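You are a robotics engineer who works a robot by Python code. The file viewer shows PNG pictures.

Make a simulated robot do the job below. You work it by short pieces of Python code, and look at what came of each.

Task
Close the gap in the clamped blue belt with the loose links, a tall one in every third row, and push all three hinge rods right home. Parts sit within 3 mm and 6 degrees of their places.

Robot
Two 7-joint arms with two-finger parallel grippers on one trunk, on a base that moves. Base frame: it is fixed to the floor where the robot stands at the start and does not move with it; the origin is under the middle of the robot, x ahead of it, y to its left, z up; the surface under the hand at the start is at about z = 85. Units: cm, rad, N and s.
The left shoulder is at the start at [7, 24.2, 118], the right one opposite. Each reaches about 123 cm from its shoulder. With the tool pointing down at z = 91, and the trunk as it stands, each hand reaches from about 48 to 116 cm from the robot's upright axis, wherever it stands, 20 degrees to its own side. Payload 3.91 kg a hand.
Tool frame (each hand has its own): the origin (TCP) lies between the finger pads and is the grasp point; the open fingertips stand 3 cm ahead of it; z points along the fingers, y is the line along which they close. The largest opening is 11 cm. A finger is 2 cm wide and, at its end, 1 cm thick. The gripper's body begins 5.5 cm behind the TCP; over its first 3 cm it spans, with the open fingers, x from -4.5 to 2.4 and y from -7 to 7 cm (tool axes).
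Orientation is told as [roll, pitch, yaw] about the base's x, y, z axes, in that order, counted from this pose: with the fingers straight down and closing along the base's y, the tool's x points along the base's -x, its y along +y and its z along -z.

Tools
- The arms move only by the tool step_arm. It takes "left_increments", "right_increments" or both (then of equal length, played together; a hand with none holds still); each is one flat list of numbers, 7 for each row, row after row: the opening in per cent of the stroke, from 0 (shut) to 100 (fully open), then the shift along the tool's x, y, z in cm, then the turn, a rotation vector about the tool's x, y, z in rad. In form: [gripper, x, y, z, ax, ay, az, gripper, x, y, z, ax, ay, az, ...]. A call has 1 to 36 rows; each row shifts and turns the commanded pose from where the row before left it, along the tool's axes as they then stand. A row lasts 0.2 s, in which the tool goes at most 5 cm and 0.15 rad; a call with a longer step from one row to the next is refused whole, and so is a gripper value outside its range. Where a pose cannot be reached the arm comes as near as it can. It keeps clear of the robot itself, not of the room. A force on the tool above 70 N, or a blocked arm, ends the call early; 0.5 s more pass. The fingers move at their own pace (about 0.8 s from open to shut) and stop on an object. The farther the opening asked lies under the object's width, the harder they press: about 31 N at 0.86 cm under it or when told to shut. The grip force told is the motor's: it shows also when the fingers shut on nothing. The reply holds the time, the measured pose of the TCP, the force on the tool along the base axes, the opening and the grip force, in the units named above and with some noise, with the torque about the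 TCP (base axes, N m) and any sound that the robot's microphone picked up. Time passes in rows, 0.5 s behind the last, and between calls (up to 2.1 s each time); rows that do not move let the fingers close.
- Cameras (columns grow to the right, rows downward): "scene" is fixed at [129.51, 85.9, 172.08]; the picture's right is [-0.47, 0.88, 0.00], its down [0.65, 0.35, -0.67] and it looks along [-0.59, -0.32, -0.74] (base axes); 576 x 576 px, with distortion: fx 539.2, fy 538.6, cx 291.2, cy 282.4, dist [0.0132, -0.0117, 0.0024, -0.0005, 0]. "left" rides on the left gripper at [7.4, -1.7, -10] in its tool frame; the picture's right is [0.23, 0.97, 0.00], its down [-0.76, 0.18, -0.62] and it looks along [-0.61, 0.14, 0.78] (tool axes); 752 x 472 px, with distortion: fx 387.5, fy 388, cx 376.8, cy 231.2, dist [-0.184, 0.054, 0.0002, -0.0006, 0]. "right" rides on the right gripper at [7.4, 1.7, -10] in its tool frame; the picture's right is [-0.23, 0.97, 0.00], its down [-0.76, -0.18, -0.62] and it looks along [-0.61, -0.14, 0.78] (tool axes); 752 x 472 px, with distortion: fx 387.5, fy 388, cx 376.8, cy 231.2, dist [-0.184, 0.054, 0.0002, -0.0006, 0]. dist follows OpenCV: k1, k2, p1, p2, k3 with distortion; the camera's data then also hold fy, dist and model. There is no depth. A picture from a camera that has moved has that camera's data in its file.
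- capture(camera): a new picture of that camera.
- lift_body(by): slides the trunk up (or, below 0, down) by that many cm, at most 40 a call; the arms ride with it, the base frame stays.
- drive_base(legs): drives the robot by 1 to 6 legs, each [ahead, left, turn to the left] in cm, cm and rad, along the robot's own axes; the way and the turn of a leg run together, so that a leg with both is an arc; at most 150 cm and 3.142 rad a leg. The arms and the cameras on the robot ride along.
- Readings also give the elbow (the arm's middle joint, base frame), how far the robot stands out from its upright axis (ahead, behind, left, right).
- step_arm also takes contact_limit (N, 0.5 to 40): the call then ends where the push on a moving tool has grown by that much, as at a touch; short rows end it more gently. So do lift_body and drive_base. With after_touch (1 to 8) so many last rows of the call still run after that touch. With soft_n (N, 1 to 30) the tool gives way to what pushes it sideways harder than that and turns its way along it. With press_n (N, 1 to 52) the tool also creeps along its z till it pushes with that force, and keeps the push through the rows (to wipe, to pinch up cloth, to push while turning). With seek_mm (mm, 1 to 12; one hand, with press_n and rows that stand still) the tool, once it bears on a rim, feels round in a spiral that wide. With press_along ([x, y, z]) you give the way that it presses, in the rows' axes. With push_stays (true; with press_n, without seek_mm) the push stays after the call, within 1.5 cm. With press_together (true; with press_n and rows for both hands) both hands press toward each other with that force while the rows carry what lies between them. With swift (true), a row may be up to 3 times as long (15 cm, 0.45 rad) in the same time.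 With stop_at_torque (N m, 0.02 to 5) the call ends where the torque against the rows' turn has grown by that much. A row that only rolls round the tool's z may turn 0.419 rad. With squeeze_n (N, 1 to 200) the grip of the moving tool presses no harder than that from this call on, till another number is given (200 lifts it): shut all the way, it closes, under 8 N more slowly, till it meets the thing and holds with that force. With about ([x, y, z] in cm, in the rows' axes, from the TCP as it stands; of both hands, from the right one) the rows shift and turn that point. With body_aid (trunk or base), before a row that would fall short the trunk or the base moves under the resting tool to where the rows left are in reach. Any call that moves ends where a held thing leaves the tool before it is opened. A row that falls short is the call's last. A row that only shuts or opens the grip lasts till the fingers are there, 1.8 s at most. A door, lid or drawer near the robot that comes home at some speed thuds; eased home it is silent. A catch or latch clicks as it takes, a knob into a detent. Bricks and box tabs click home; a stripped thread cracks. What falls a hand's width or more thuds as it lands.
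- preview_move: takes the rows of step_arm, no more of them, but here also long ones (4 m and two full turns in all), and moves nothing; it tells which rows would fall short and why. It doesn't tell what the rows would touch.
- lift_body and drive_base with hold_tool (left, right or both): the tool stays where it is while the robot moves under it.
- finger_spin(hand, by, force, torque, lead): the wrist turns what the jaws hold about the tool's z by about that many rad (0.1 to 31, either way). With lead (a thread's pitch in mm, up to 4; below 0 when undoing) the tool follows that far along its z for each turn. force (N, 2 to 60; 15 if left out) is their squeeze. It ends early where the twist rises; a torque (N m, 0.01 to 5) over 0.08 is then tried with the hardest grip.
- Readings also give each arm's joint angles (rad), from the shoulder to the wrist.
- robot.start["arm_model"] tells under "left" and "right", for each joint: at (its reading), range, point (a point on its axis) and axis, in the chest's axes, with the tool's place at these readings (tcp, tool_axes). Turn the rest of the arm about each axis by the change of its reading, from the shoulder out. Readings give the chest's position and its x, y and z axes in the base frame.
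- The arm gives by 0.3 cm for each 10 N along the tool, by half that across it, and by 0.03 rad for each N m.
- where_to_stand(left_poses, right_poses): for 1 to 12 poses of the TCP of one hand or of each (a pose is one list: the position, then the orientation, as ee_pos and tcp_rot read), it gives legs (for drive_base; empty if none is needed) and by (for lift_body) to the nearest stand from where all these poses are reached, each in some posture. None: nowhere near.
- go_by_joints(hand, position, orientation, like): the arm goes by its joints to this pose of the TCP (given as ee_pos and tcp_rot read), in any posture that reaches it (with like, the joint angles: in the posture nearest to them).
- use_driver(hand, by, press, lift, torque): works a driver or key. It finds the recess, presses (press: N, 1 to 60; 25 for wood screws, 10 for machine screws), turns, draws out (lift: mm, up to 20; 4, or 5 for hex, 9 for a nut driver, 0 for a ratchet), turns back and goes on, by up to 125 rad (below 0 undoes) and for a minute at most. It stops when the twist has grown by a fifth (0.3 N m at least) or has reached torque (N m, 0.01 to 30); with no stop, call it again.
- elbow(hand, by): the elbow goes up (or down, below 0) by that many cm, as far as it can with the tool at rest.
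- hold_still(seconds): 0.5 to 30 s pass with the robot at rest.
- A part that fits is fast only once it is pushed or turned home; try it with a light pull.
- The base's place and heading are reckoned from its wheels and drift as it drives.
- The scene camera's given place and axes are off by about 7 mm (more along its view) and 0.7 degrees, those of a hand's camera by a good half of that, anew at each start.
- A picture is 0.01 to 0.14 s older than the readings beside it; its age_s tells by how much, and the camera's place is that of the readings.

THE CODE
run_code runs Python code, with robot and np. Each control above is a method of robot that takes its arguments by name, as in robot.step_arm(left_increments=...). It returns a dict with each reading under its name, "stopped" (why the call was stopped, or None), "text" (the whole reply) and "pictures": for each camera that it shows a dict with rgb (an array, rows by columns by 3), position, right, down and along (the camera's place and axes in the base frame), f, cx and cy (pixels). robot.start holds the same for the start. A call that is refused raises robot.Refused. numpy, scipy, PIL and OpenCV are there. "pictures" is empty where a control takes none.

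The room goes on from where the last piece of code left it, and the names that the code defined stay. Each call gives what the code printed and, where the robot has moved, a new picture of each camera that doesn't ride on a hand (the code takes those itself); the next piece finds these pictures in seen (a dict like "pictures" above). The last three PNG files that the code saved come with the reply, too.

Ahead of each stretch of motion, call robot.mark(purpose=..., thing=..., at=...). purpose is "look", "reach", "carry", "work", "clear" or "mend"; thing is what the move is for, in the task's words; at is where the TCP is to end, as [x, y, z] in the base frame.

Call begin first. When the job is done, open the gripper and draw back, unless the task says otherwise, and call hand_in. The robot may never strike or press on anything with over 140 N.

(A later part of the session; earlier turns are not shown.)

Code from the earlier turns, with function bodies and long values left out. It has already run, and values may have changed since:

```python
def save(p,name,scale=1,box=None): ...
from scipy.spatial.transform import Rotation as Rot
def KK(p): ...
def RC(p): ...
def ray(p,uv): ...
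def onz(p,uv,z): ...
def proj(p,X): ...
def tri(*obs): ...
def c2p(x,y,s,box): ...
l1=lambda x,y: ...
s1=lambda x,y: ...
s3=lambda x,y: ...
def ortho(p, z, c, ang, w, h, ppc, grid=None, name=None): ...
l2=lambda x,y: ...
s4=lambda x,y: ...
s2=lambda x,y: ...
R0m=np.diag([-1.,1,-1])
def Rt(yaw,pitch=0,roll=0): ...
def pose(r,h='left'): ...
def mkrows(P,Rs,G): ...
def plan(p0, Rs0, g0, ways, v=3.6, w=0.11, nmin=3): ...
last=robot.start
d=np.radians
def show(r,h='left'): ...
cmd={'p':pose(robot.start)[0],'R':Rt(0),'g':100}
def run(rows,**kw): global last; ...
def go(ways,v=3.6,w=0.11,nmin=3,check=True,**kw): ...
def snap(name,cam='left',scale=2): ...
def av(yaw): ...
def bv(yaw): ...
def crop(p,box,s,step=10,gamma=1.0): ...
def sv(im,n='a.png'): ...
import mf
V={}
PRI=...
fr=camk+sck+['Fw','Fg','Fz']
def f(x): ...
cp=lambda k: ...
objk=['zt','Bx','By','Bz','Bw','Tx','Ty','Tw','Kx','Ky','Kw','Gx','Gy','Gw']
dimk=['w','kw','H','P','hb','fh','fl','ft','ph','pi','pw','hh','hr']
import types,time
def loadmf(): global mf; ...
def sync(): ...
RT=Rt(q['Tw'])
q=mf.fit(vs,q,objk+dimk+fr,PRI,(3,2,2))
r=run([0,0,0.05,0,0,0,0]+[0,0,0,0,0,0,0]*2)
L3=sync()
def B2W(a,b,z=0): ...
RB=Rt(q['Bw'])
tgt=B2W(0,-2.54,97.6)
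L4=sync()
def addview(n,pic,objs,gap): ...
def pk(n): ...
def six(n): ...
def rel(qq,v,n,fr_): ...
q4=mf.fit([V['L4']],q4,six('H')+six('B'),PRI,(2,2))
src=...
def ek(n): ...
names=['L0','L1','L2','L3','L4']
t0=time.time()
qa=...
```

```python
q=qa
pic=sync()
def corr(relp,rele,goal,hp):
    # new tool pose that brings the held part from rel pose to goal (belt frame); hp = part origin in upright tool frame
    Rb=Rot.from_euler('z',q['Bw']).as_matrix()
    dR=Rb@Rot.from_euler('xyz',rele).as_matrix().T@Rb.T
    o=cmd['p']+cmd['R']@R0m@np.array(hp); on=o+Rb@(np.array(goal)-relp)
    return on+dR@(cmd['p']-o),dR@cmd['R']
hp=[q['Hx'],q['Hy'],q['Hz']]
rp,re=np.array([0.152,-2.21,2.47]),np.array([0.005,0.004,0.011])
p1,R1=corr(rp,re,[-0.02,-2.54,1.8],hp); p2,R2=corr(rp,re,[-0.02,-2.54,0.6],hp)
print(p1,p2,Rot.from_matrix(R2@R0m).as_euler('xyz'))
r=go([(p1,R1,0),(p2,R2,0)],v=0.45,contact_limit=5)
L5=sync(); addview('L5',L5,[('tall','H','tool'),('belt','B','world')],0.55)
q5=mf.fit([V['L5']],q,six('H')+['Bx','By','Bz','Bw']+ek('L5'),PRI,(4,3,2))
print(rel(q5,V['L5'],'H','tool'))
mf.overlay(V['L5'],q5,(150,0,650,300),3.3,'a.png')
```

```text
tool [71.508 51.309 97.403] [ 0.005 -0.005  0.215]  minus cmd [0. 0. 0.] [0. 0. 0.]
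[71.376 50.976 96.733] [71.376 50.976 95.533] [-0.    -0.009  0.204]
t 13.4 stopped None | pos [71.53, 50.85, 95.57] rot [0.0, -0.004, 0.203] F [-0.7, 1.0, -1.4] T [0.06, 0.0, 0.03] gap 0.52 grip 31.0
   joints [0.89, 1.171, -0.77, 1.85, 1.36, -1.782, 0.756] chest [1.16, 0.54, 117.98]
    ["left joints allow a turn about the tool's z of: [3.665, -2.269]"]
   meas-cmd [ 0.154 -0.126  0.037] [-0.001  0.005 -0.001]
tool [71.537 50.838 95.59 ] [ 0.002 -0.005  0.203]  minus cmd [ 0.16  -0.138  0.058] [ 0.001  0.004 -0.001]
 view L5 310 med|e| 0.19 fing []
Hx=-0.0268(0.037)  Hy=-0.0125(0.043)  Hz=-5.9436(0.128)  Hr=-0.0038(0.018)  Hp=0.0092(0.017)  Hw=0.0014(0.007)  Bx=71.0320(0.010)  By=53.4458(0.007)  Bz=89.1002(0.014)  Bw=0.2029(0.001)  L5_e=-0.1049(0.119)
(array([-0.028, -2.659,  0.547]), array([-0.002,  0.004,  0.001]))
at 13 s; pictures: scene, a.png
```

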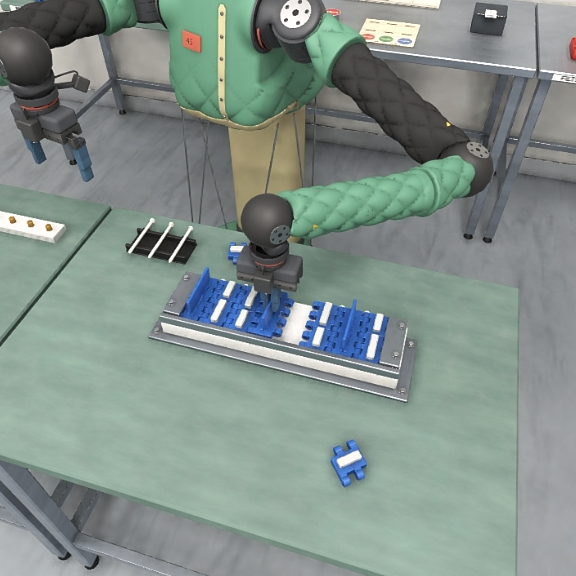

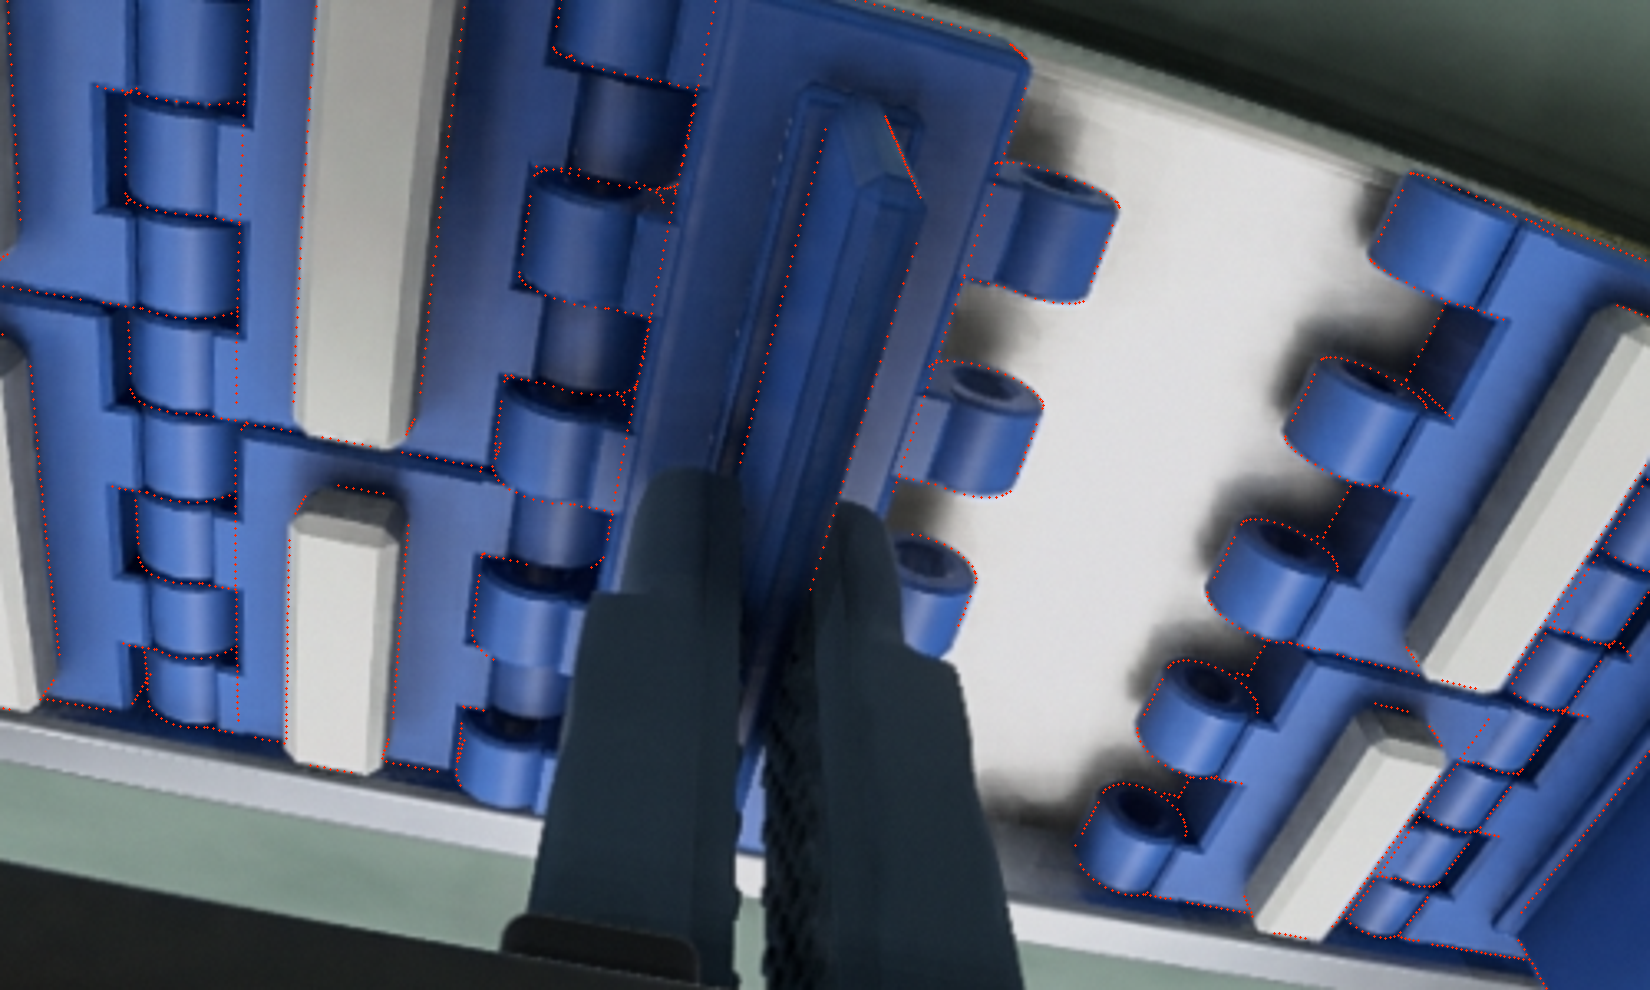

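```python
rp,re=rel(q5,V['L5'],'H','tool')
p1,R1=corr(rp,np.array([0,0.003,0.001]),[-0.01,-2.54,0.25],hp); p2,R2=corr(rp,np.array([0,0.003,0.001]),[-0.01,-2.54,-0.12],hp)
r=go([(p1,R1,0),(p2,R2,0)],v=0.22,contact_limit=4)
L6=sync(); addview('L6',L6,[('tall','H','tool'),('belt','B','world')],0.55)
PRI.update({k:(q[k],0.05) for k in ('Hx','Hy','Hz')})
q6=mf.fit([V['L6']],q5,six('H')+['Bx','By','Bz','Bw']+ek('L6'),PRI,(4,3,2))
print(rel(q6,V['L6'],'H','tool'))
mf.overlay(V['L6'],q6,(150,0,650,300),3.3,'a.png',gamma=0.8)
```

```text
t 14.7 stopped None | pos [71.49, 51.0, 94.95] rot [-0.002, -0.004, 0.201] F [-0.3, 0.4, -0.2] T [0.0, 0.02, 0.03] gap 0.52 grip 31.0
   joints [0.881, 1.173, -0.77, 1.848, 1.358, -1.772, 0.75] chest [1.16, 0.53, 117.98]
    ["left joints allow a turn about the tool's z of: [3.665, -2.269]"]
   meas-cmd [-0.022  0.045  0.026] [-0.004  0.003 -0.001]
tool [71.496 50.98  95.074] [ 0.001 -0.004  0.201]  minus cmd [-0.016  0.026  0.15 ] [-0.001  0.004 -0.001]
 view L6 304 med|e| 0.21 fing []
Hx=-0.0219(0.025)  Hy=-0.0049(0.022)  Hz=-5.9739(0.045)  Hr=-0.0013(0.014)  Hp=0.0084(0.016)  Hw=0.0008(0.007)  Bx=71.0050(0.010)  By=53.5244(0.007)  Bz=89.0532(0.013)  Bw=0.2033(0.001)  L6_e=-0.0995(0.117)
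(array([-0.028, -2.589,  0.047]), array([-0.   ,  0.004, -0.001]))
at 15 s; pictures: scene, a.png
```

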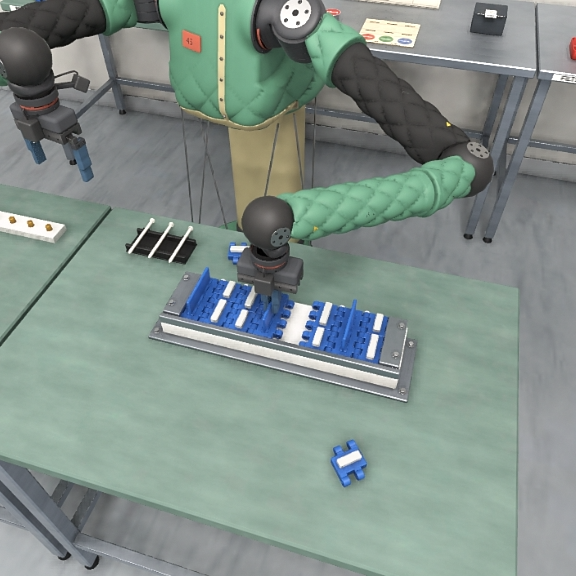

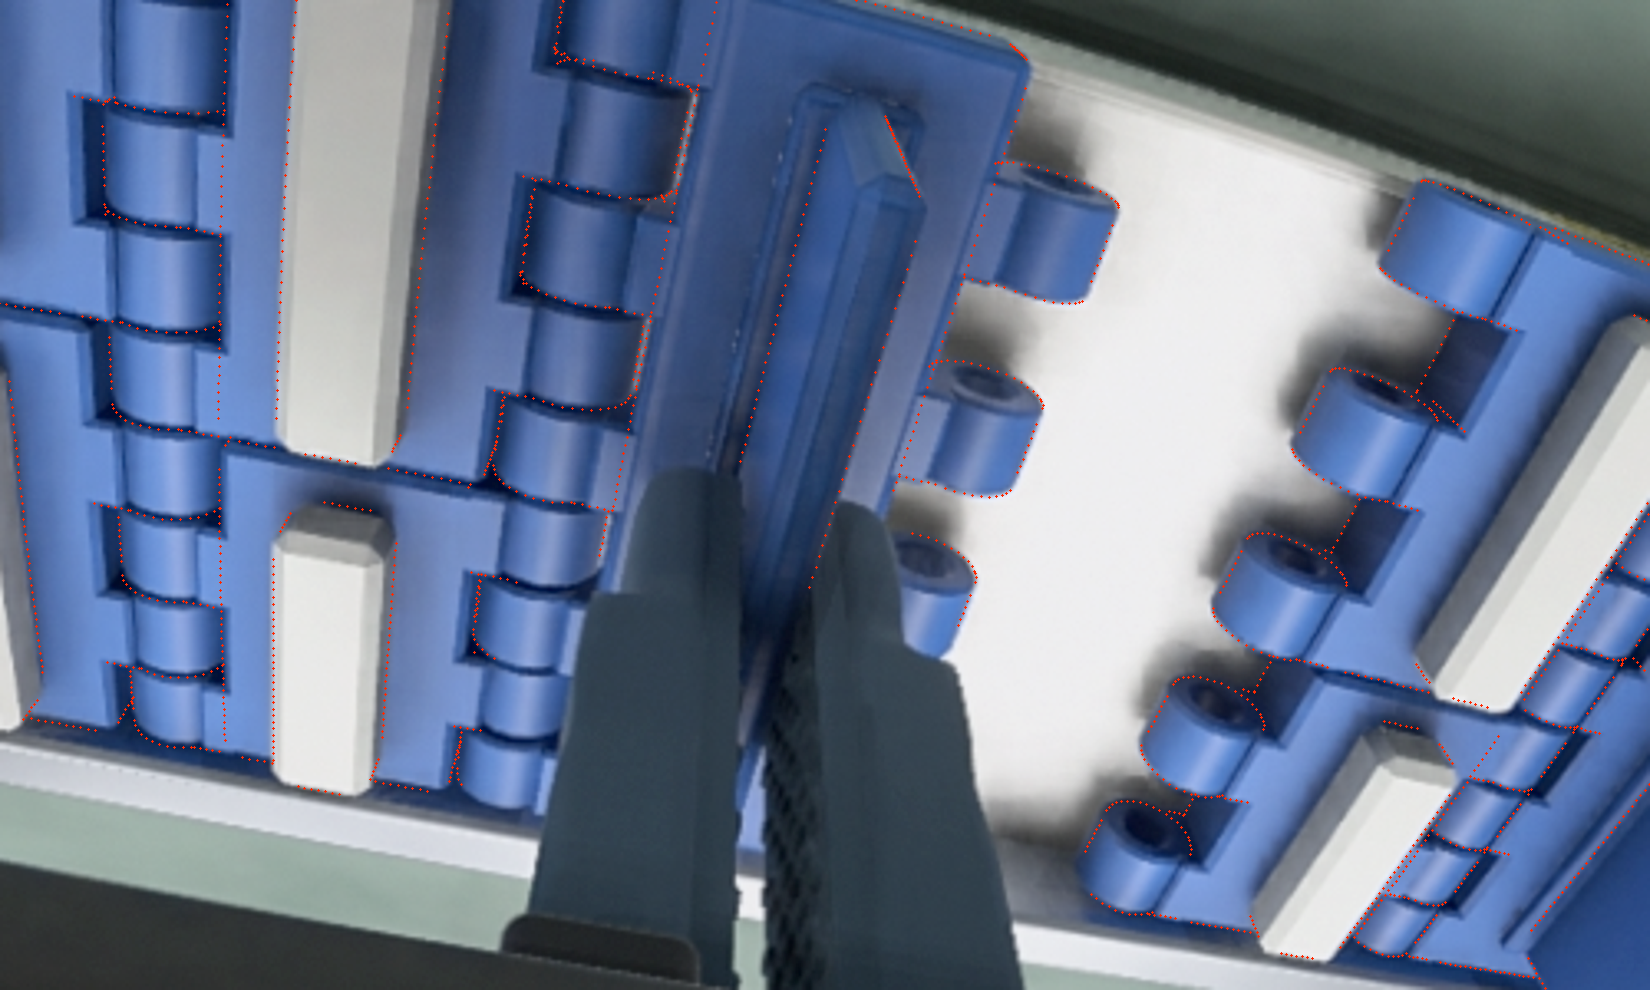

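```python
robot.mark(purpose='clear',thing='tall link',at=[float(x) for x in cmd['p']+[0,0,5]])
r=run([0,0,0.04,0.07,0,0,0]+[12,0,0,0,0,0,0]+[24,0,0,0,0,0,0])
L7=sync(); addview('L7',L7,[('tall','A','belt'),('belt','B','world')],r['left_finger_gap'])
q6.update(Ax=0,Ay=-2.56,Az=0,Aw=0)
q7=mf.fit([V['L7']],q6,['Ax','Ay','Aw','Bx','By','Bz','Bw']+ek('L7'),PRI,(3,2))
gG=np.array([q['Gx'],q['Gy'],89.65]); RG=Rt(q['Gw'])
robot.mark(purpose='reach',thing='long flat link',at=[float(x) for x in gG])
p0=cmd['p'].copy()
go([(p0+[-0.2,0,4.2],cmd['R'],28),(p0+[-4,-3,6],Rt(d(-5)),36),(gG+[2,3,7],Rt(d(-55)),40),(gG+[0,0,2.2],RG,38)],v=3.2)
L8=sync(); addview('L8',L8,[('long','G','table')],last['left_finger_gap'])
q8=mf.fit([V['L8']],q,['Gx','Gy','Gw','zt']+ek('L8'),PRI,(5,3,2))
mf.overlay(V['L8'],q8,(200,0,600,300),3.3,'a.png',gamma=0.8); save(L7,'b.png',2)
```

```text
t 16.0 stopped None | pos [71.51, 50.88, 94.88] rot [0.002, -0.009, 0.201] F [-0.6, 0.3, -0.1] T [-0.01, 0.0, 0.02] gap 2.64 grip 0.0
   joints [0.878, 1.175, -0.771, 1.852, 1.353, -1.766, 0.752] chest [1.15, 0.53, 117.98]
    ["left joints allow a turn about the tool's z of: [3.665, -2.269]"]
   meas-cmd [ 0.022 -0.14  -0.124] [ 0.002 -0.004 -0.   ]
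tool [71.397 50.925 94.824] [ 0.001 -0.008  0.204]  minus cmd [-0.092 -0.094 -0.181] [ 0.001 -0.004  0.002]
 view L7 249 med|e| 0.24 fing []
Ax=0.0397(0.051)  Ay=-2.5901(0.036)  Aw=-0.0001(0.010)  Bx=70.9378(0.010)  By=53.4970(0.007)  Bz=89.0436(0.013)  Bw=0.2060(0.001)  L7_e=-0.1150(0.125)
t 20.1 stopped None | pos [55.54, 34.15, 91.71] rot [-0.004, -0.005, -1.137] F [-0.3, 0.4, -0.4] T [-0.01, -0.01, 0.04] gap 4.27 grip 0.0
   joints [0.805, 1.192, -0.855, 2.311, 1.363, -1.728, -0.134] chest [1.18, 0.35, 117.91]
    ["left joints allow a turn about the tool's z of: [2.793, -3.142]"]
   meas-cmd [ 0.097  0.122 -0.14 ] [-0.006  0.002 -0.005]
tool [55.399 33.995 91.624] [-0.002 -0.005 -1.136]  minus cmd [-0.043 -0.033 -0.226] [-0.006  0.    -0.004]
 view L8 127 med|e| 0.21 fing []
Gx=55.4968(0.021)  Gy=33.9901(0.021)  Gw=-1.1251(0.004)  zt=84.9044(0.062)  L8_e=0.1780(0.167)
at 20 s; pictures: scene, a.png, b.png
```

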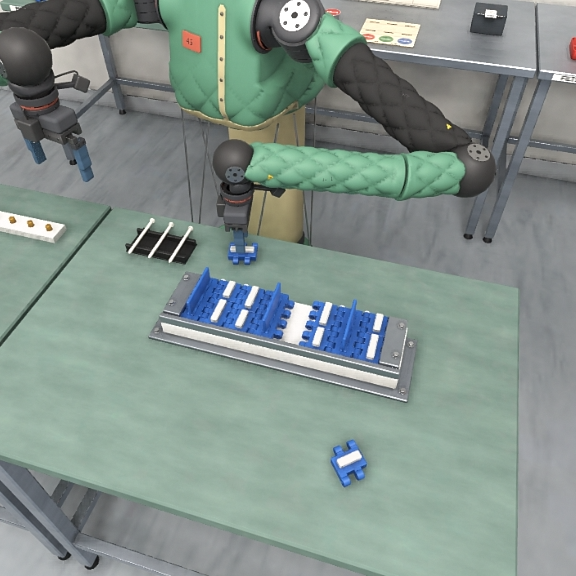

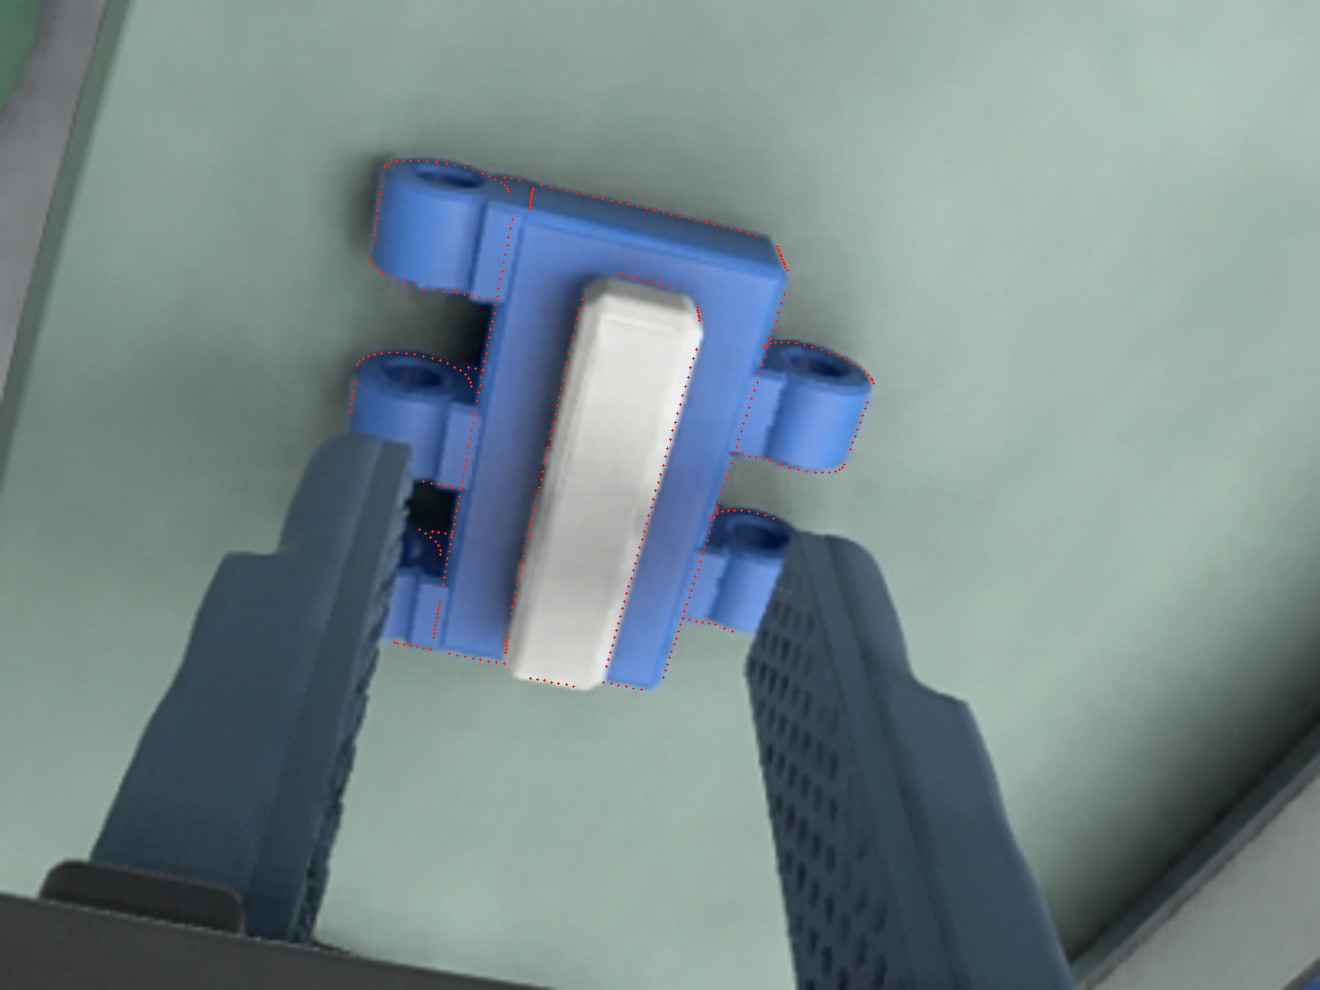

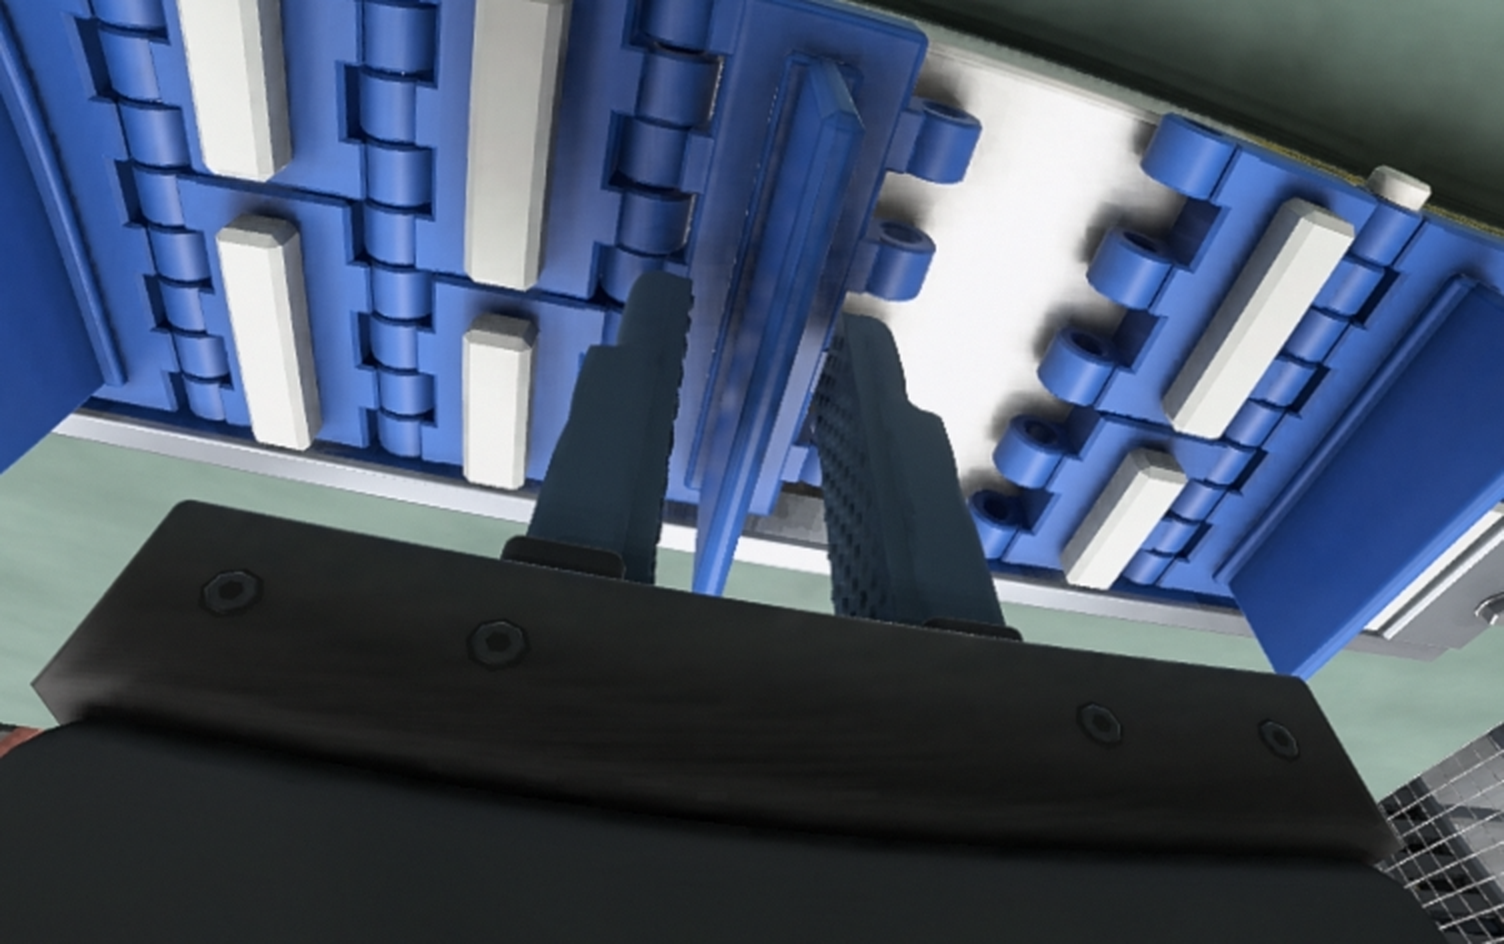

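```python
gG=np.array([q8['Gx'],q8['Gy'],q8['zt']+1.5+0.17+3]); RG=Rt(q8['Gw'])
rows=plan(cmd['p'],cmd['R'],cmd['g'],[(gG,RG,24)],v=0.8)
r=run(rows+[24,0,0,0,0,0,0]+[0,0,0,0,0,0,0]*2)
L9=sync(); addview('L9',L9,[('long','J','tool')],1.4)
q.update(Jx=0,Jy=0,Jz=-4.67,Jr=0,Jp=0,Jw=0); PRI.update(Jr=(0,0.02),Jp=(0,0.03),Jw=(0,0.02))
q9=mf.fit([V['L9']],q,six('J')+ek('L9'),PRI,(4,3,2))
mf.overlay(V['L9'],q9,(200,0,600,300),3.3,'a.png',gamma=0.8)
```

```text
t 21.9 stopped None | pos [55.56, 34.14, 89.8] rot [-0.002, 0.004, -1.123] F [0.0, 0.1, 1.1] T [-0.01, -0.02, 0.01] gap 1.27 grip 31.4
   joints [0.78, 1.19, -0.873, 2.304, 1.325, -1.709, -0.127] chest [1.16, 0.34, 117.91]
    ["left joints allow a turn about the tool's z of: [2.793, -3.142]"]
   meas-cmd [0.063 0.15  0.226] [0.003 0.004 0.002]
tool [55.33  34.102 89.745] [ 0.     0.002 -1.124]  minus cmd [-0.167  0.112  0.171] [0.002 0.001 0.001]
 view L9 71 med|e| 0.16 fing []
Jx=0.1903(0.040)  Jy=0.0095(0.023)  Jz=-4.8904(0.077)  Jr=-0.0039(0.011)  Jp=0.0036(0.015)  Jw=-0.0002(0.006)  L9_e=0.0451(0.257)
at 22 s; pictures: scene, a.png
```

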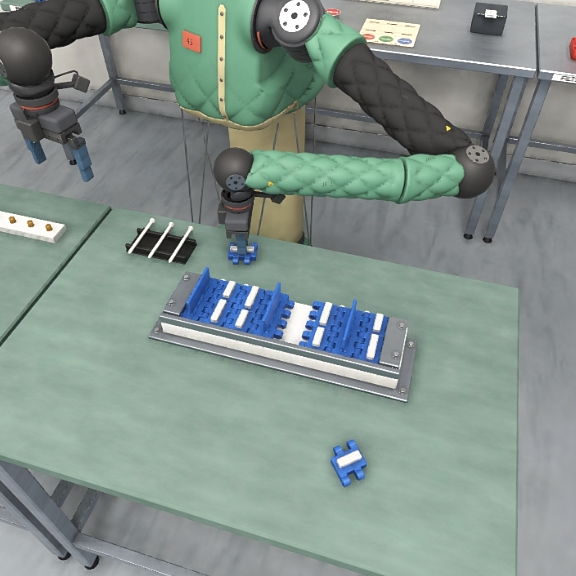

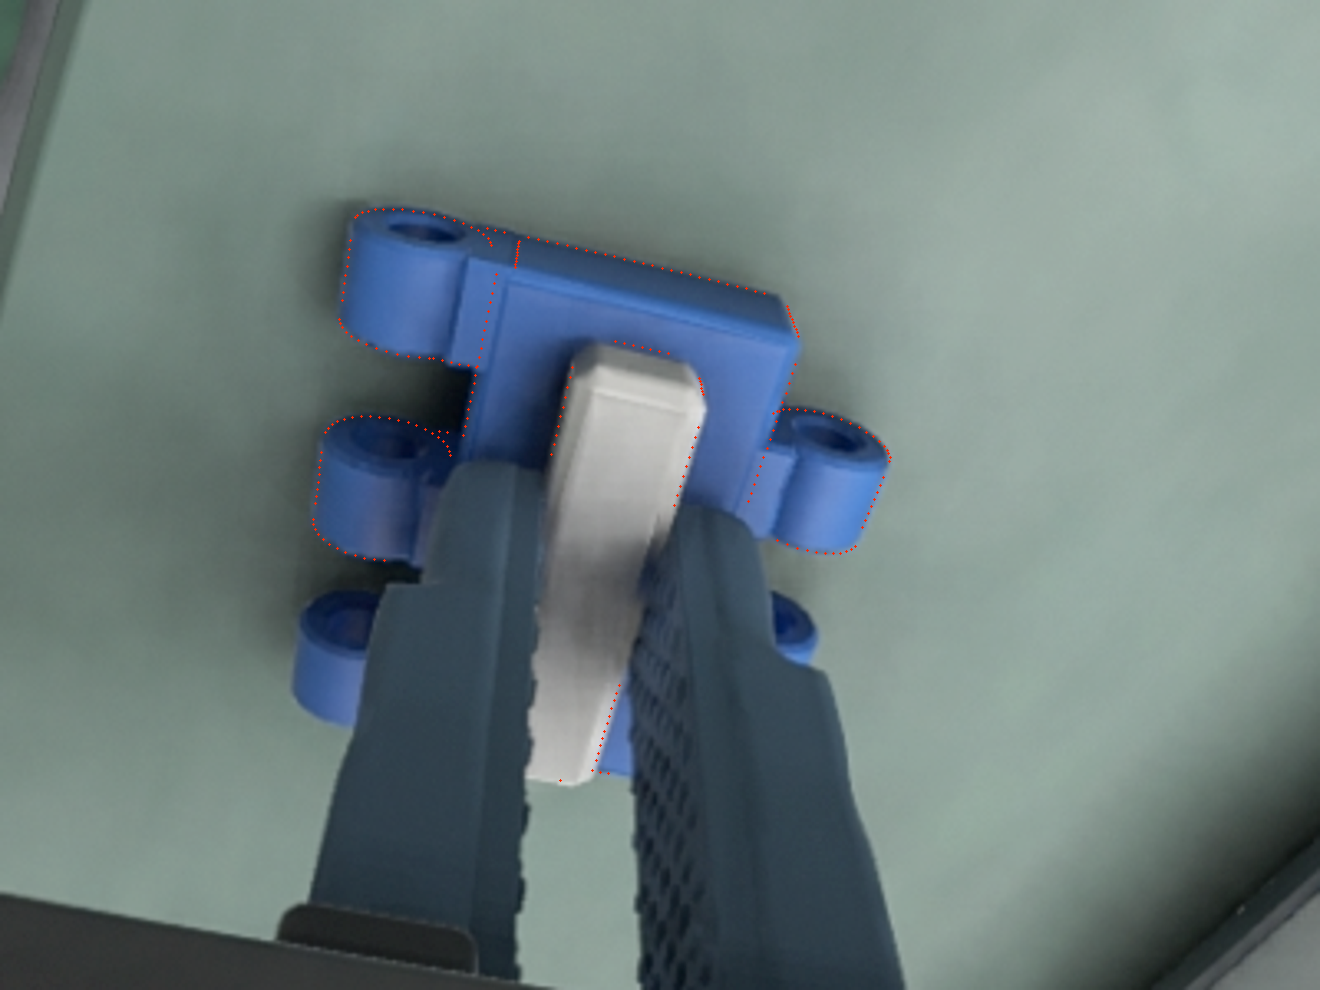

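```python
q.update({k:q9[k] for k in six('J')}); q.update(Bx=70.97,By=53.49,Bz=89.0,Bw=0.2035,Ax=0.0,Ay=-2.59,Az=0,Aw=0)
RB=Rt(q['Bw']); a_t=2.6-q['Jx']
robot.mark(purpose='carry',thing='long flat link',at=[float(x) for x in B2W(a_t,2.54,93.9)])
p0=cmd['p'].copy()
go([(p0+[0.2,0.4,4],Rt(q8['Gw']+0.05),0),(B2W(-11,-4,100),Rt(d(-15)),0),(B2W(-1,2.3,99.3),Rt(q['Bw']-0.02),0),(B2W(a_t-0.05,2.54,96.1),RB,0)],v=3.2)
def look(n,objs,free,q0,rngs=(5,3,2),box=(150,0,650,300),ov=True):
    pic=sync(); addview(n,pic,objs,max(last['left_finger_gap'],0.1))
    qq=mf.fit([V[n]],q0,free+ek(n),PRI,rngs)
    if ov: mf.overlay(V[n],qq,box,3.3,'a.png',gamma=0.8)
    return qq
B4=['Bx','By','Bz','Bw']
PRI.update({k:(q[k],0.1) for k in ('Jx','Jy','Jz')})
q10=look('L10',[('long','J','tool'),('tall','A','belt'),('belt','B','world')],six('J')+B4+['Ax','Ay','Aw'],q)
print(rel(q10,V['L10'],'J','tool'))
```

```text
t 26.3 stopped None | pos [72.92, 56.64, 96.34] rot [-0.002, -0.001, 0.202] F [0.6, 0.7, -1.0] T [-0.05, -0.02, -0.04] gap 1.27 grip 31.0
   joints [0.923, 1.204, -0.78, 1.754, 1.375, -1.77, 0.642] chest [1.15, 0.46, 117.67]
    ["left joints allow a turn about the tool's z of: [3.491, -2.443]"]
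   meas-cmd [0.152 0.186 0.24 ] [-0.002 -0.001 -0.002]
tool [72.875 56.576 96.208] [ 0.    -0.002  0.203]  minus cmd [0.107 0.122 0.108] [ 0.001 -0.002 -0.001]
 view L10 244 med|e| 0.19 fing []
Jx=0.1768(0.038)  Jy=0.0077(0.031)  Jz=-4.8767(0.074)  Jr=0.0015(0.016)  Jp=0.0037(0.017)  Jw=0.0024(0.010)  Bx=70.9154(0.011)  By=53.5587(0.007)  Bz=88.9313(0.013)  Bw=0.2039(0.001)  Ax=-0.1224(0.042)  Ay=-2.5642(0.036)  Aw=0.0002(0.009)  L10_e=-0.1712(0.122)
(array([2.719, 2.566, 2.401]), array([0.002, 0.001, 0.001]))
at 26 s; pictures: scene, a.png
```

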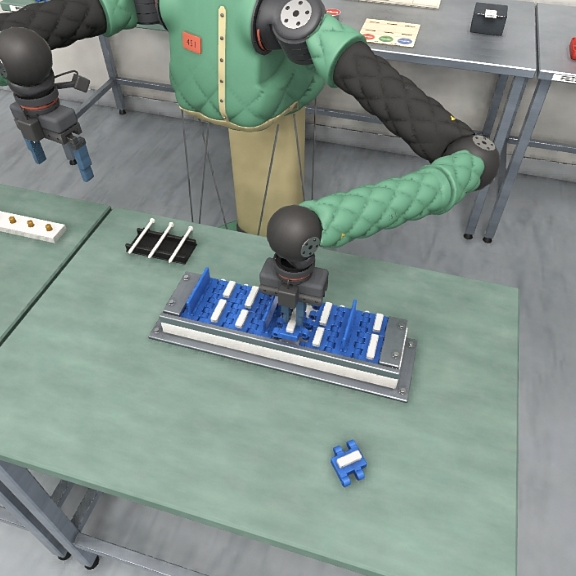

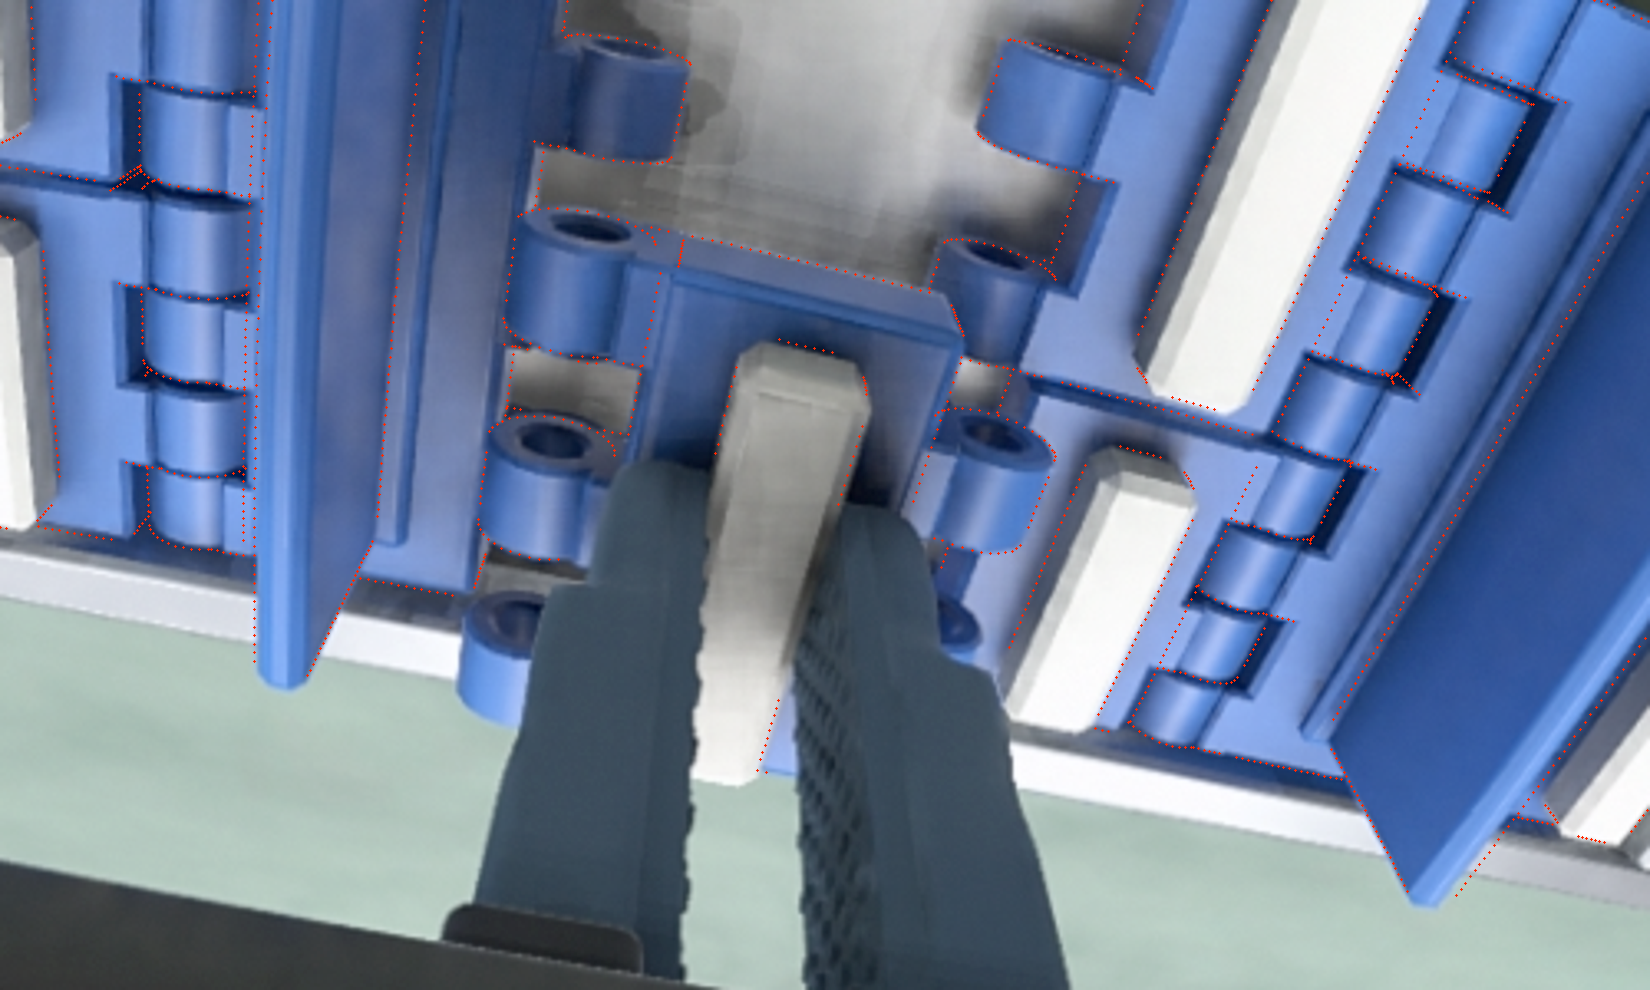

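```python
hp=[q['Jx'],q['Jy'],q['Jz']]
rp,re=rel(q10,V['L10'],'J','tool')
p1,R1=corr(rp,re,[2.55,2.53,1.8],hp); p2,R2=corr(rp,re,[2.55,2.53,0.55],hp)
r=go([(p1,R1,0),(p2,R2,0)],v=0.45,contact_limit=4)
q11=look('L11',[('long','J','tool'),('tall','A','belt'),('belt','B','world')],six('J')+B4+['Ax','Ay','Aw'],q10)
print(rel(q11,V['L11'],'J','tool'))
```

```text
t 27.9 stopped stopped in row 5 (left hand): the force on the tool changed by as much as was asked; the commanded pose now lies on the row's line, as far along as the tool got | pos [72.78, 56.39, 95.28] rot [-0.002, -0.001, 0.202] F [0.8, 0.2, -0.6] T [0.01, -0.01, 0.01] gap 1.27 grip 30.9
   joints [0.908, 1.204, -0.784, 1.758, 1.37, -1.754, 0.644] chest [1.16, 0.46, 117.67]
    ["left joints allow a turn about the tool's z of: [3.665, -2.443]", "stopped in row 5 (left hand): the force on the tool changed by as much as was asked; the commanded pose now lies on the row's line, as far along as the tool got"]
   meas-cmd [0. 0. 0.] [0. 0. 0.]
tool [72.888 56.303 95.174] [-0.    -0.003  0.201]  minus cmd [ 0.108 -0.087 -0.106] [ 0.002 -0.002 -0.001]
 view L11 221 med|e| 0.20 fing []
Jx=0.1867(0.042)  Jy=0.0123(0.041)  Jz=-4.8925(0.090)  Jr=0.0004(0.017)  Jp=-0.0011(0.026)  Jw=0.0029(0.012)  Bx=71.0035(0.011)  By=53.4372(0.007)  Bz=89.0783(0.012)  Bw=0.2030(0.001)  Ax=-0.0852(0.043)  Ay=-2.6003(0.033)  Aw=-0.0013(0.008)  L11_e=-0.2449(0.133)
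(array([2.626, 2.438, 1.203]), array([ 0.   , -0.004,  0.001]))
at 28 s; pictures: scene, a.png
```

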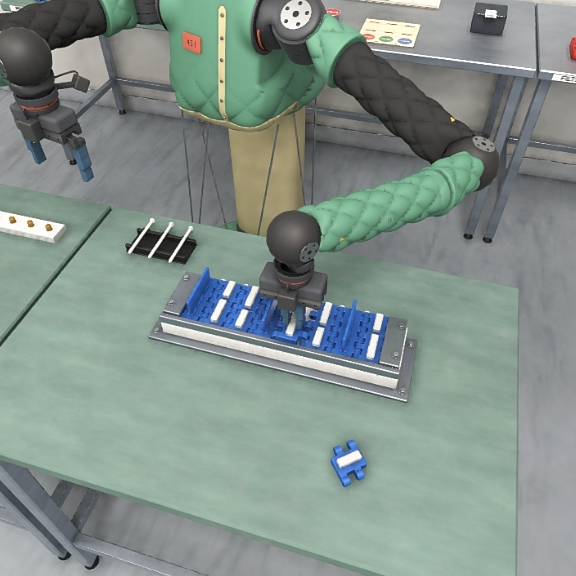

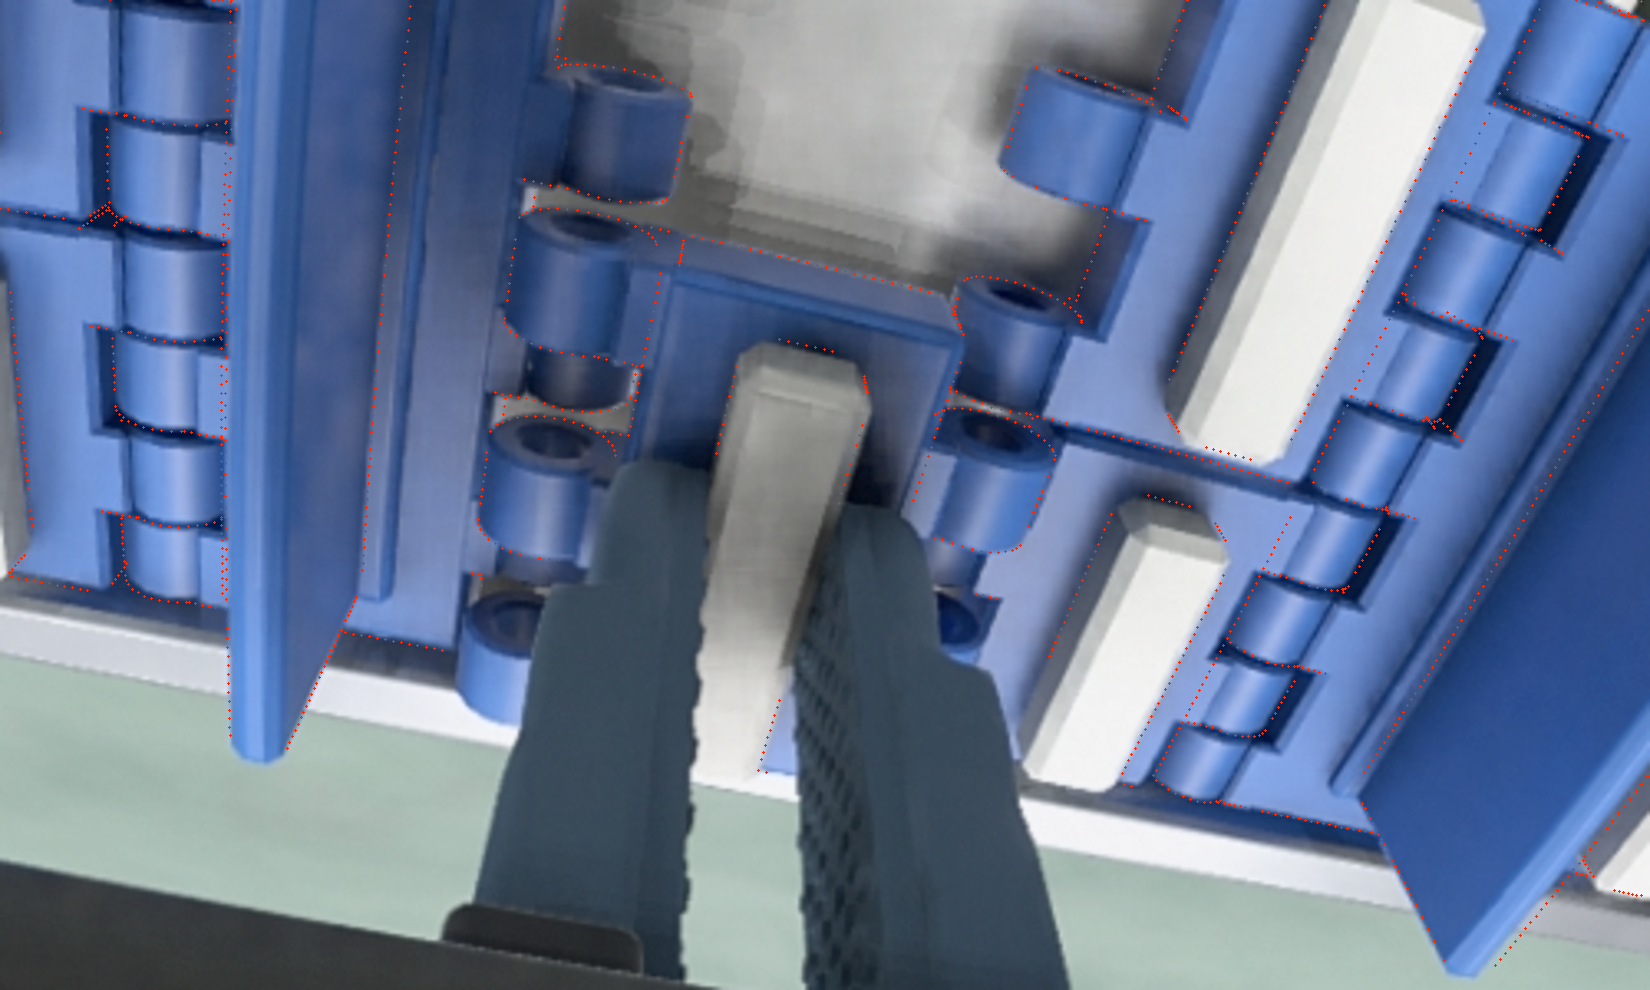

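```python
rp,re=rel(q11,V['L11'],'J','tool'); re=re*0.5
p1,R1=corr(rp,re,[2.56,2.53,0.9],hp); p2,R2=corr(rp,re,[2.56,2.53,-0.05],hp)
r=go([(p1,R1,0),(p2,R2,0)],v=0.3,contact_limit=5)
q12=look('L12',[('long','J','tool'),('tall','A','belt'),('belt','B','world')],six('J')+B4+['Ax','Ay','Aw'],q11)
print(rel(q12,V['L12'],'J','tool'))
```

```text
t 29.4 stopped None | pos [72.8, 56.54, 94.12] rot [-0.002, -0.001, 0.202] F [-0.9, 0.0, -0.4] T [0.0, -0.01, 0.02] gap 1.27 grip 31.1
   joints [0.89, 1.208, -0.785, 1.758, 1.365, -1.735, 0.641] chest [1.16, 0.46, 117.67]
    ["left joints allow a turn about the tool's z of: [3.491, -2.443]"]
   meas-cmd [-0.015  0.158  0.199] [-0.002 -0.     0.002]
tool [72.667 56.524 94.013] [-0.001 -0.003  0.202]  minus cmd [-0.148  0.142  0.092] [-0.    -0.002  0.002]
 view L12 210 med|e| 0.19 fing []
Jx=0.1904(0.046)  Jy=0.0154(0.029)  Jz=-4.8793(0.089)  Jr=-0.0018(0.017)  Jp=0.0006(0.024)  Jw=0.0025(0.012)  Bx=70.9414(0.010)  By=53.4879(0.007)  Bz=89.0430(0.011)  Bw=0.2056(0.001)  Ax=-0.0374(0.043)  Ay=-2.7088(0.047)  Aw=0.0171(0.010)  L12_e=-0.3363(0.134)
(array([2.516, 2.63 , 0.091]), array([-0.003, -0.003, -0.001]))
at 29 s; pictures: scene, a.png
```

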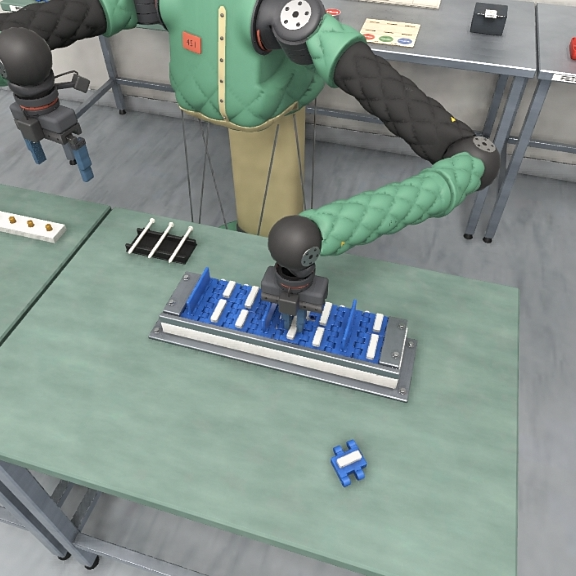

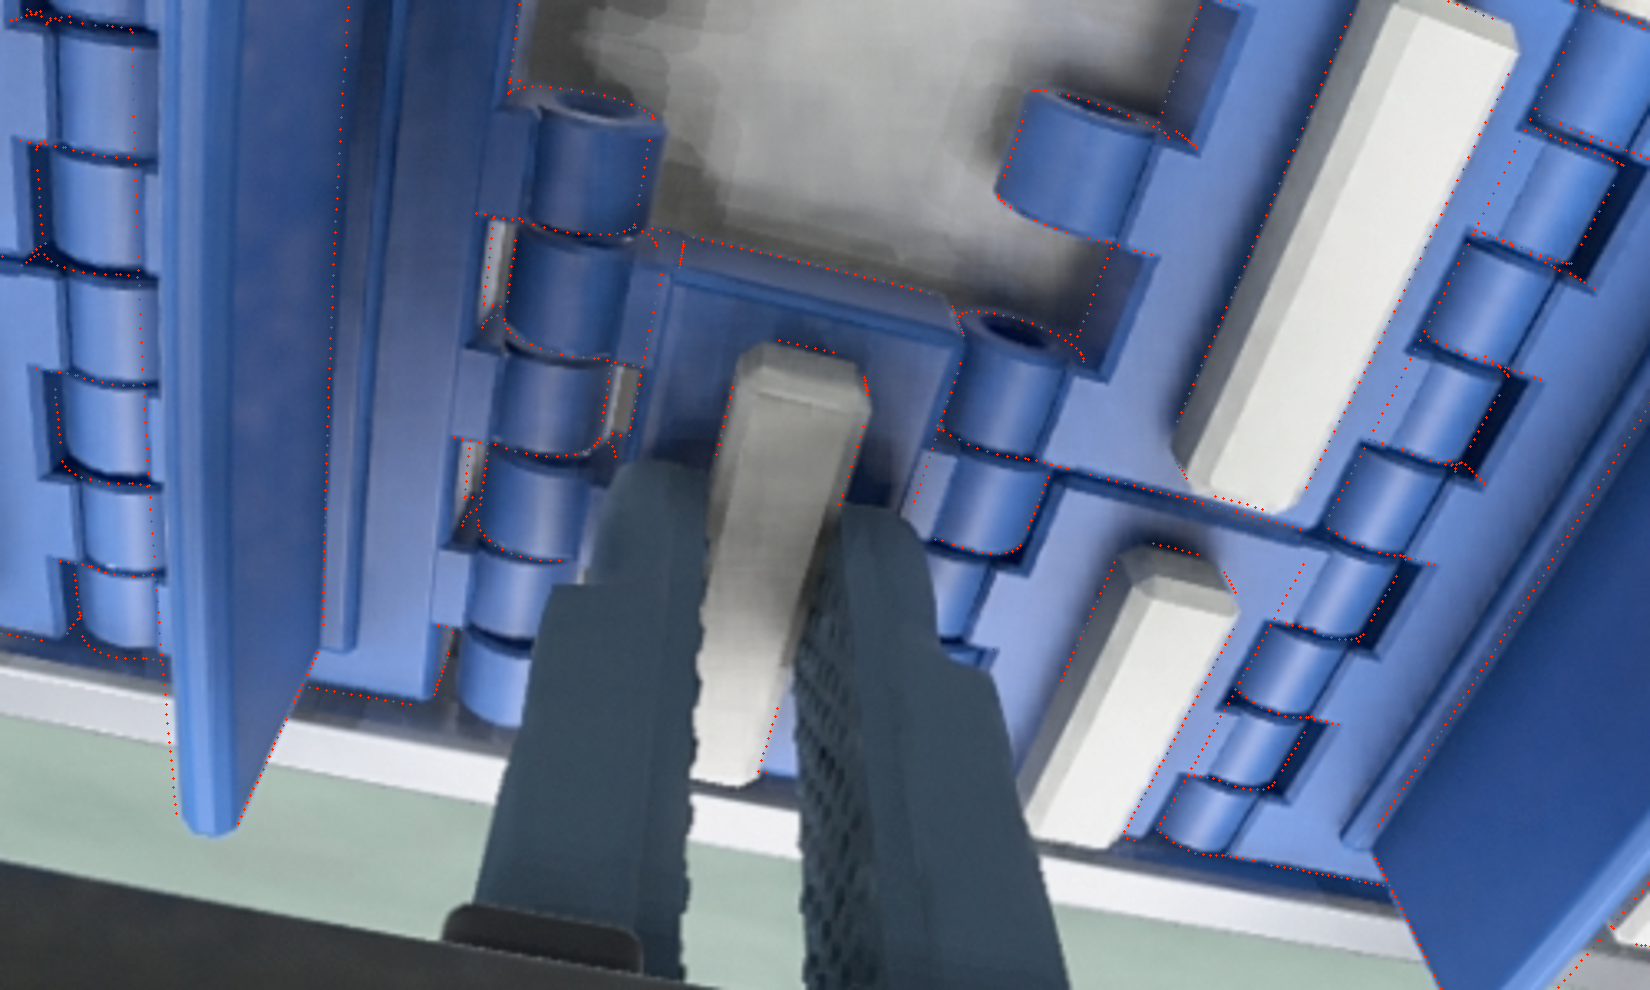

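```python
rp,re=rel(q12,V['L12'],'J','tool'); re=re*0.5
p2,R2=corr(rp,re,[2.55,2.55,-0.03],hp)
r=run(mkrows([cmd['p'],p2],[cmd['R'],R2],[0,0]))
q12.update(Ax=-0.07,Ay=-2.58,Aw=0)
q13=look('L13',[('long','J','tool'),('tall','A','belt'),('belt','B','world')],six('J')+B4+['Ax','Ay','Aw'],q12,rngs=(4,3,2))
print(rel(q13,V['L13'],'J','tool'))
```

```text
t 30.0 stopped None | pos [72.82, 56.52, 93.84] rot [-0.002, -0.001, 0.202] F [-0.4, 0.3, -0.6] T [0.0, 0.03, 0.0] gap 1.27 grip 31.0
   joints [0.888, 1.206, -0.787, 1.758, 1.361, -1.733, 0.642] chest [1.16, 0.47, 117.67]
    ["left joints allow a turn about the tool's z of: [3.665, -2.443]"]
   meas-cmd [ 0.096  0.073 -0.052] [-0.003  0.    -0.001]
tool [72.707 56.42  93.835] [ 0.    -0.003  0.201]  minus cmd [-0.017 -0.028 -0.057] [ 0.    -0.001 -0.001]
 view L13 215 med|e| 0.18 fing []
Jx=0.1921(0.046)  Jy=0.0148(0.030)  Jz=-4.8803(0.089)  Jr=-0.0024(0.016)  Jp=0.0013(0.024)  Jw=0.0033(0.013)  Bx=70.9051(0.010)  By=53.4294(0.006)  Bz=89.0179(0.011)  Bw=0.2030(0.001)  Ax=-0.0778(0.051)  Ay=-2.5904(0.034)  Aw=-0.0028(0.008)  L13_e=-0.2655(0.135)
(array([ 2.576,  2.581, -0.063]), array([-0.002, -0.002,  0.002]))
at 30 s; pictures: scene, a.png
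```

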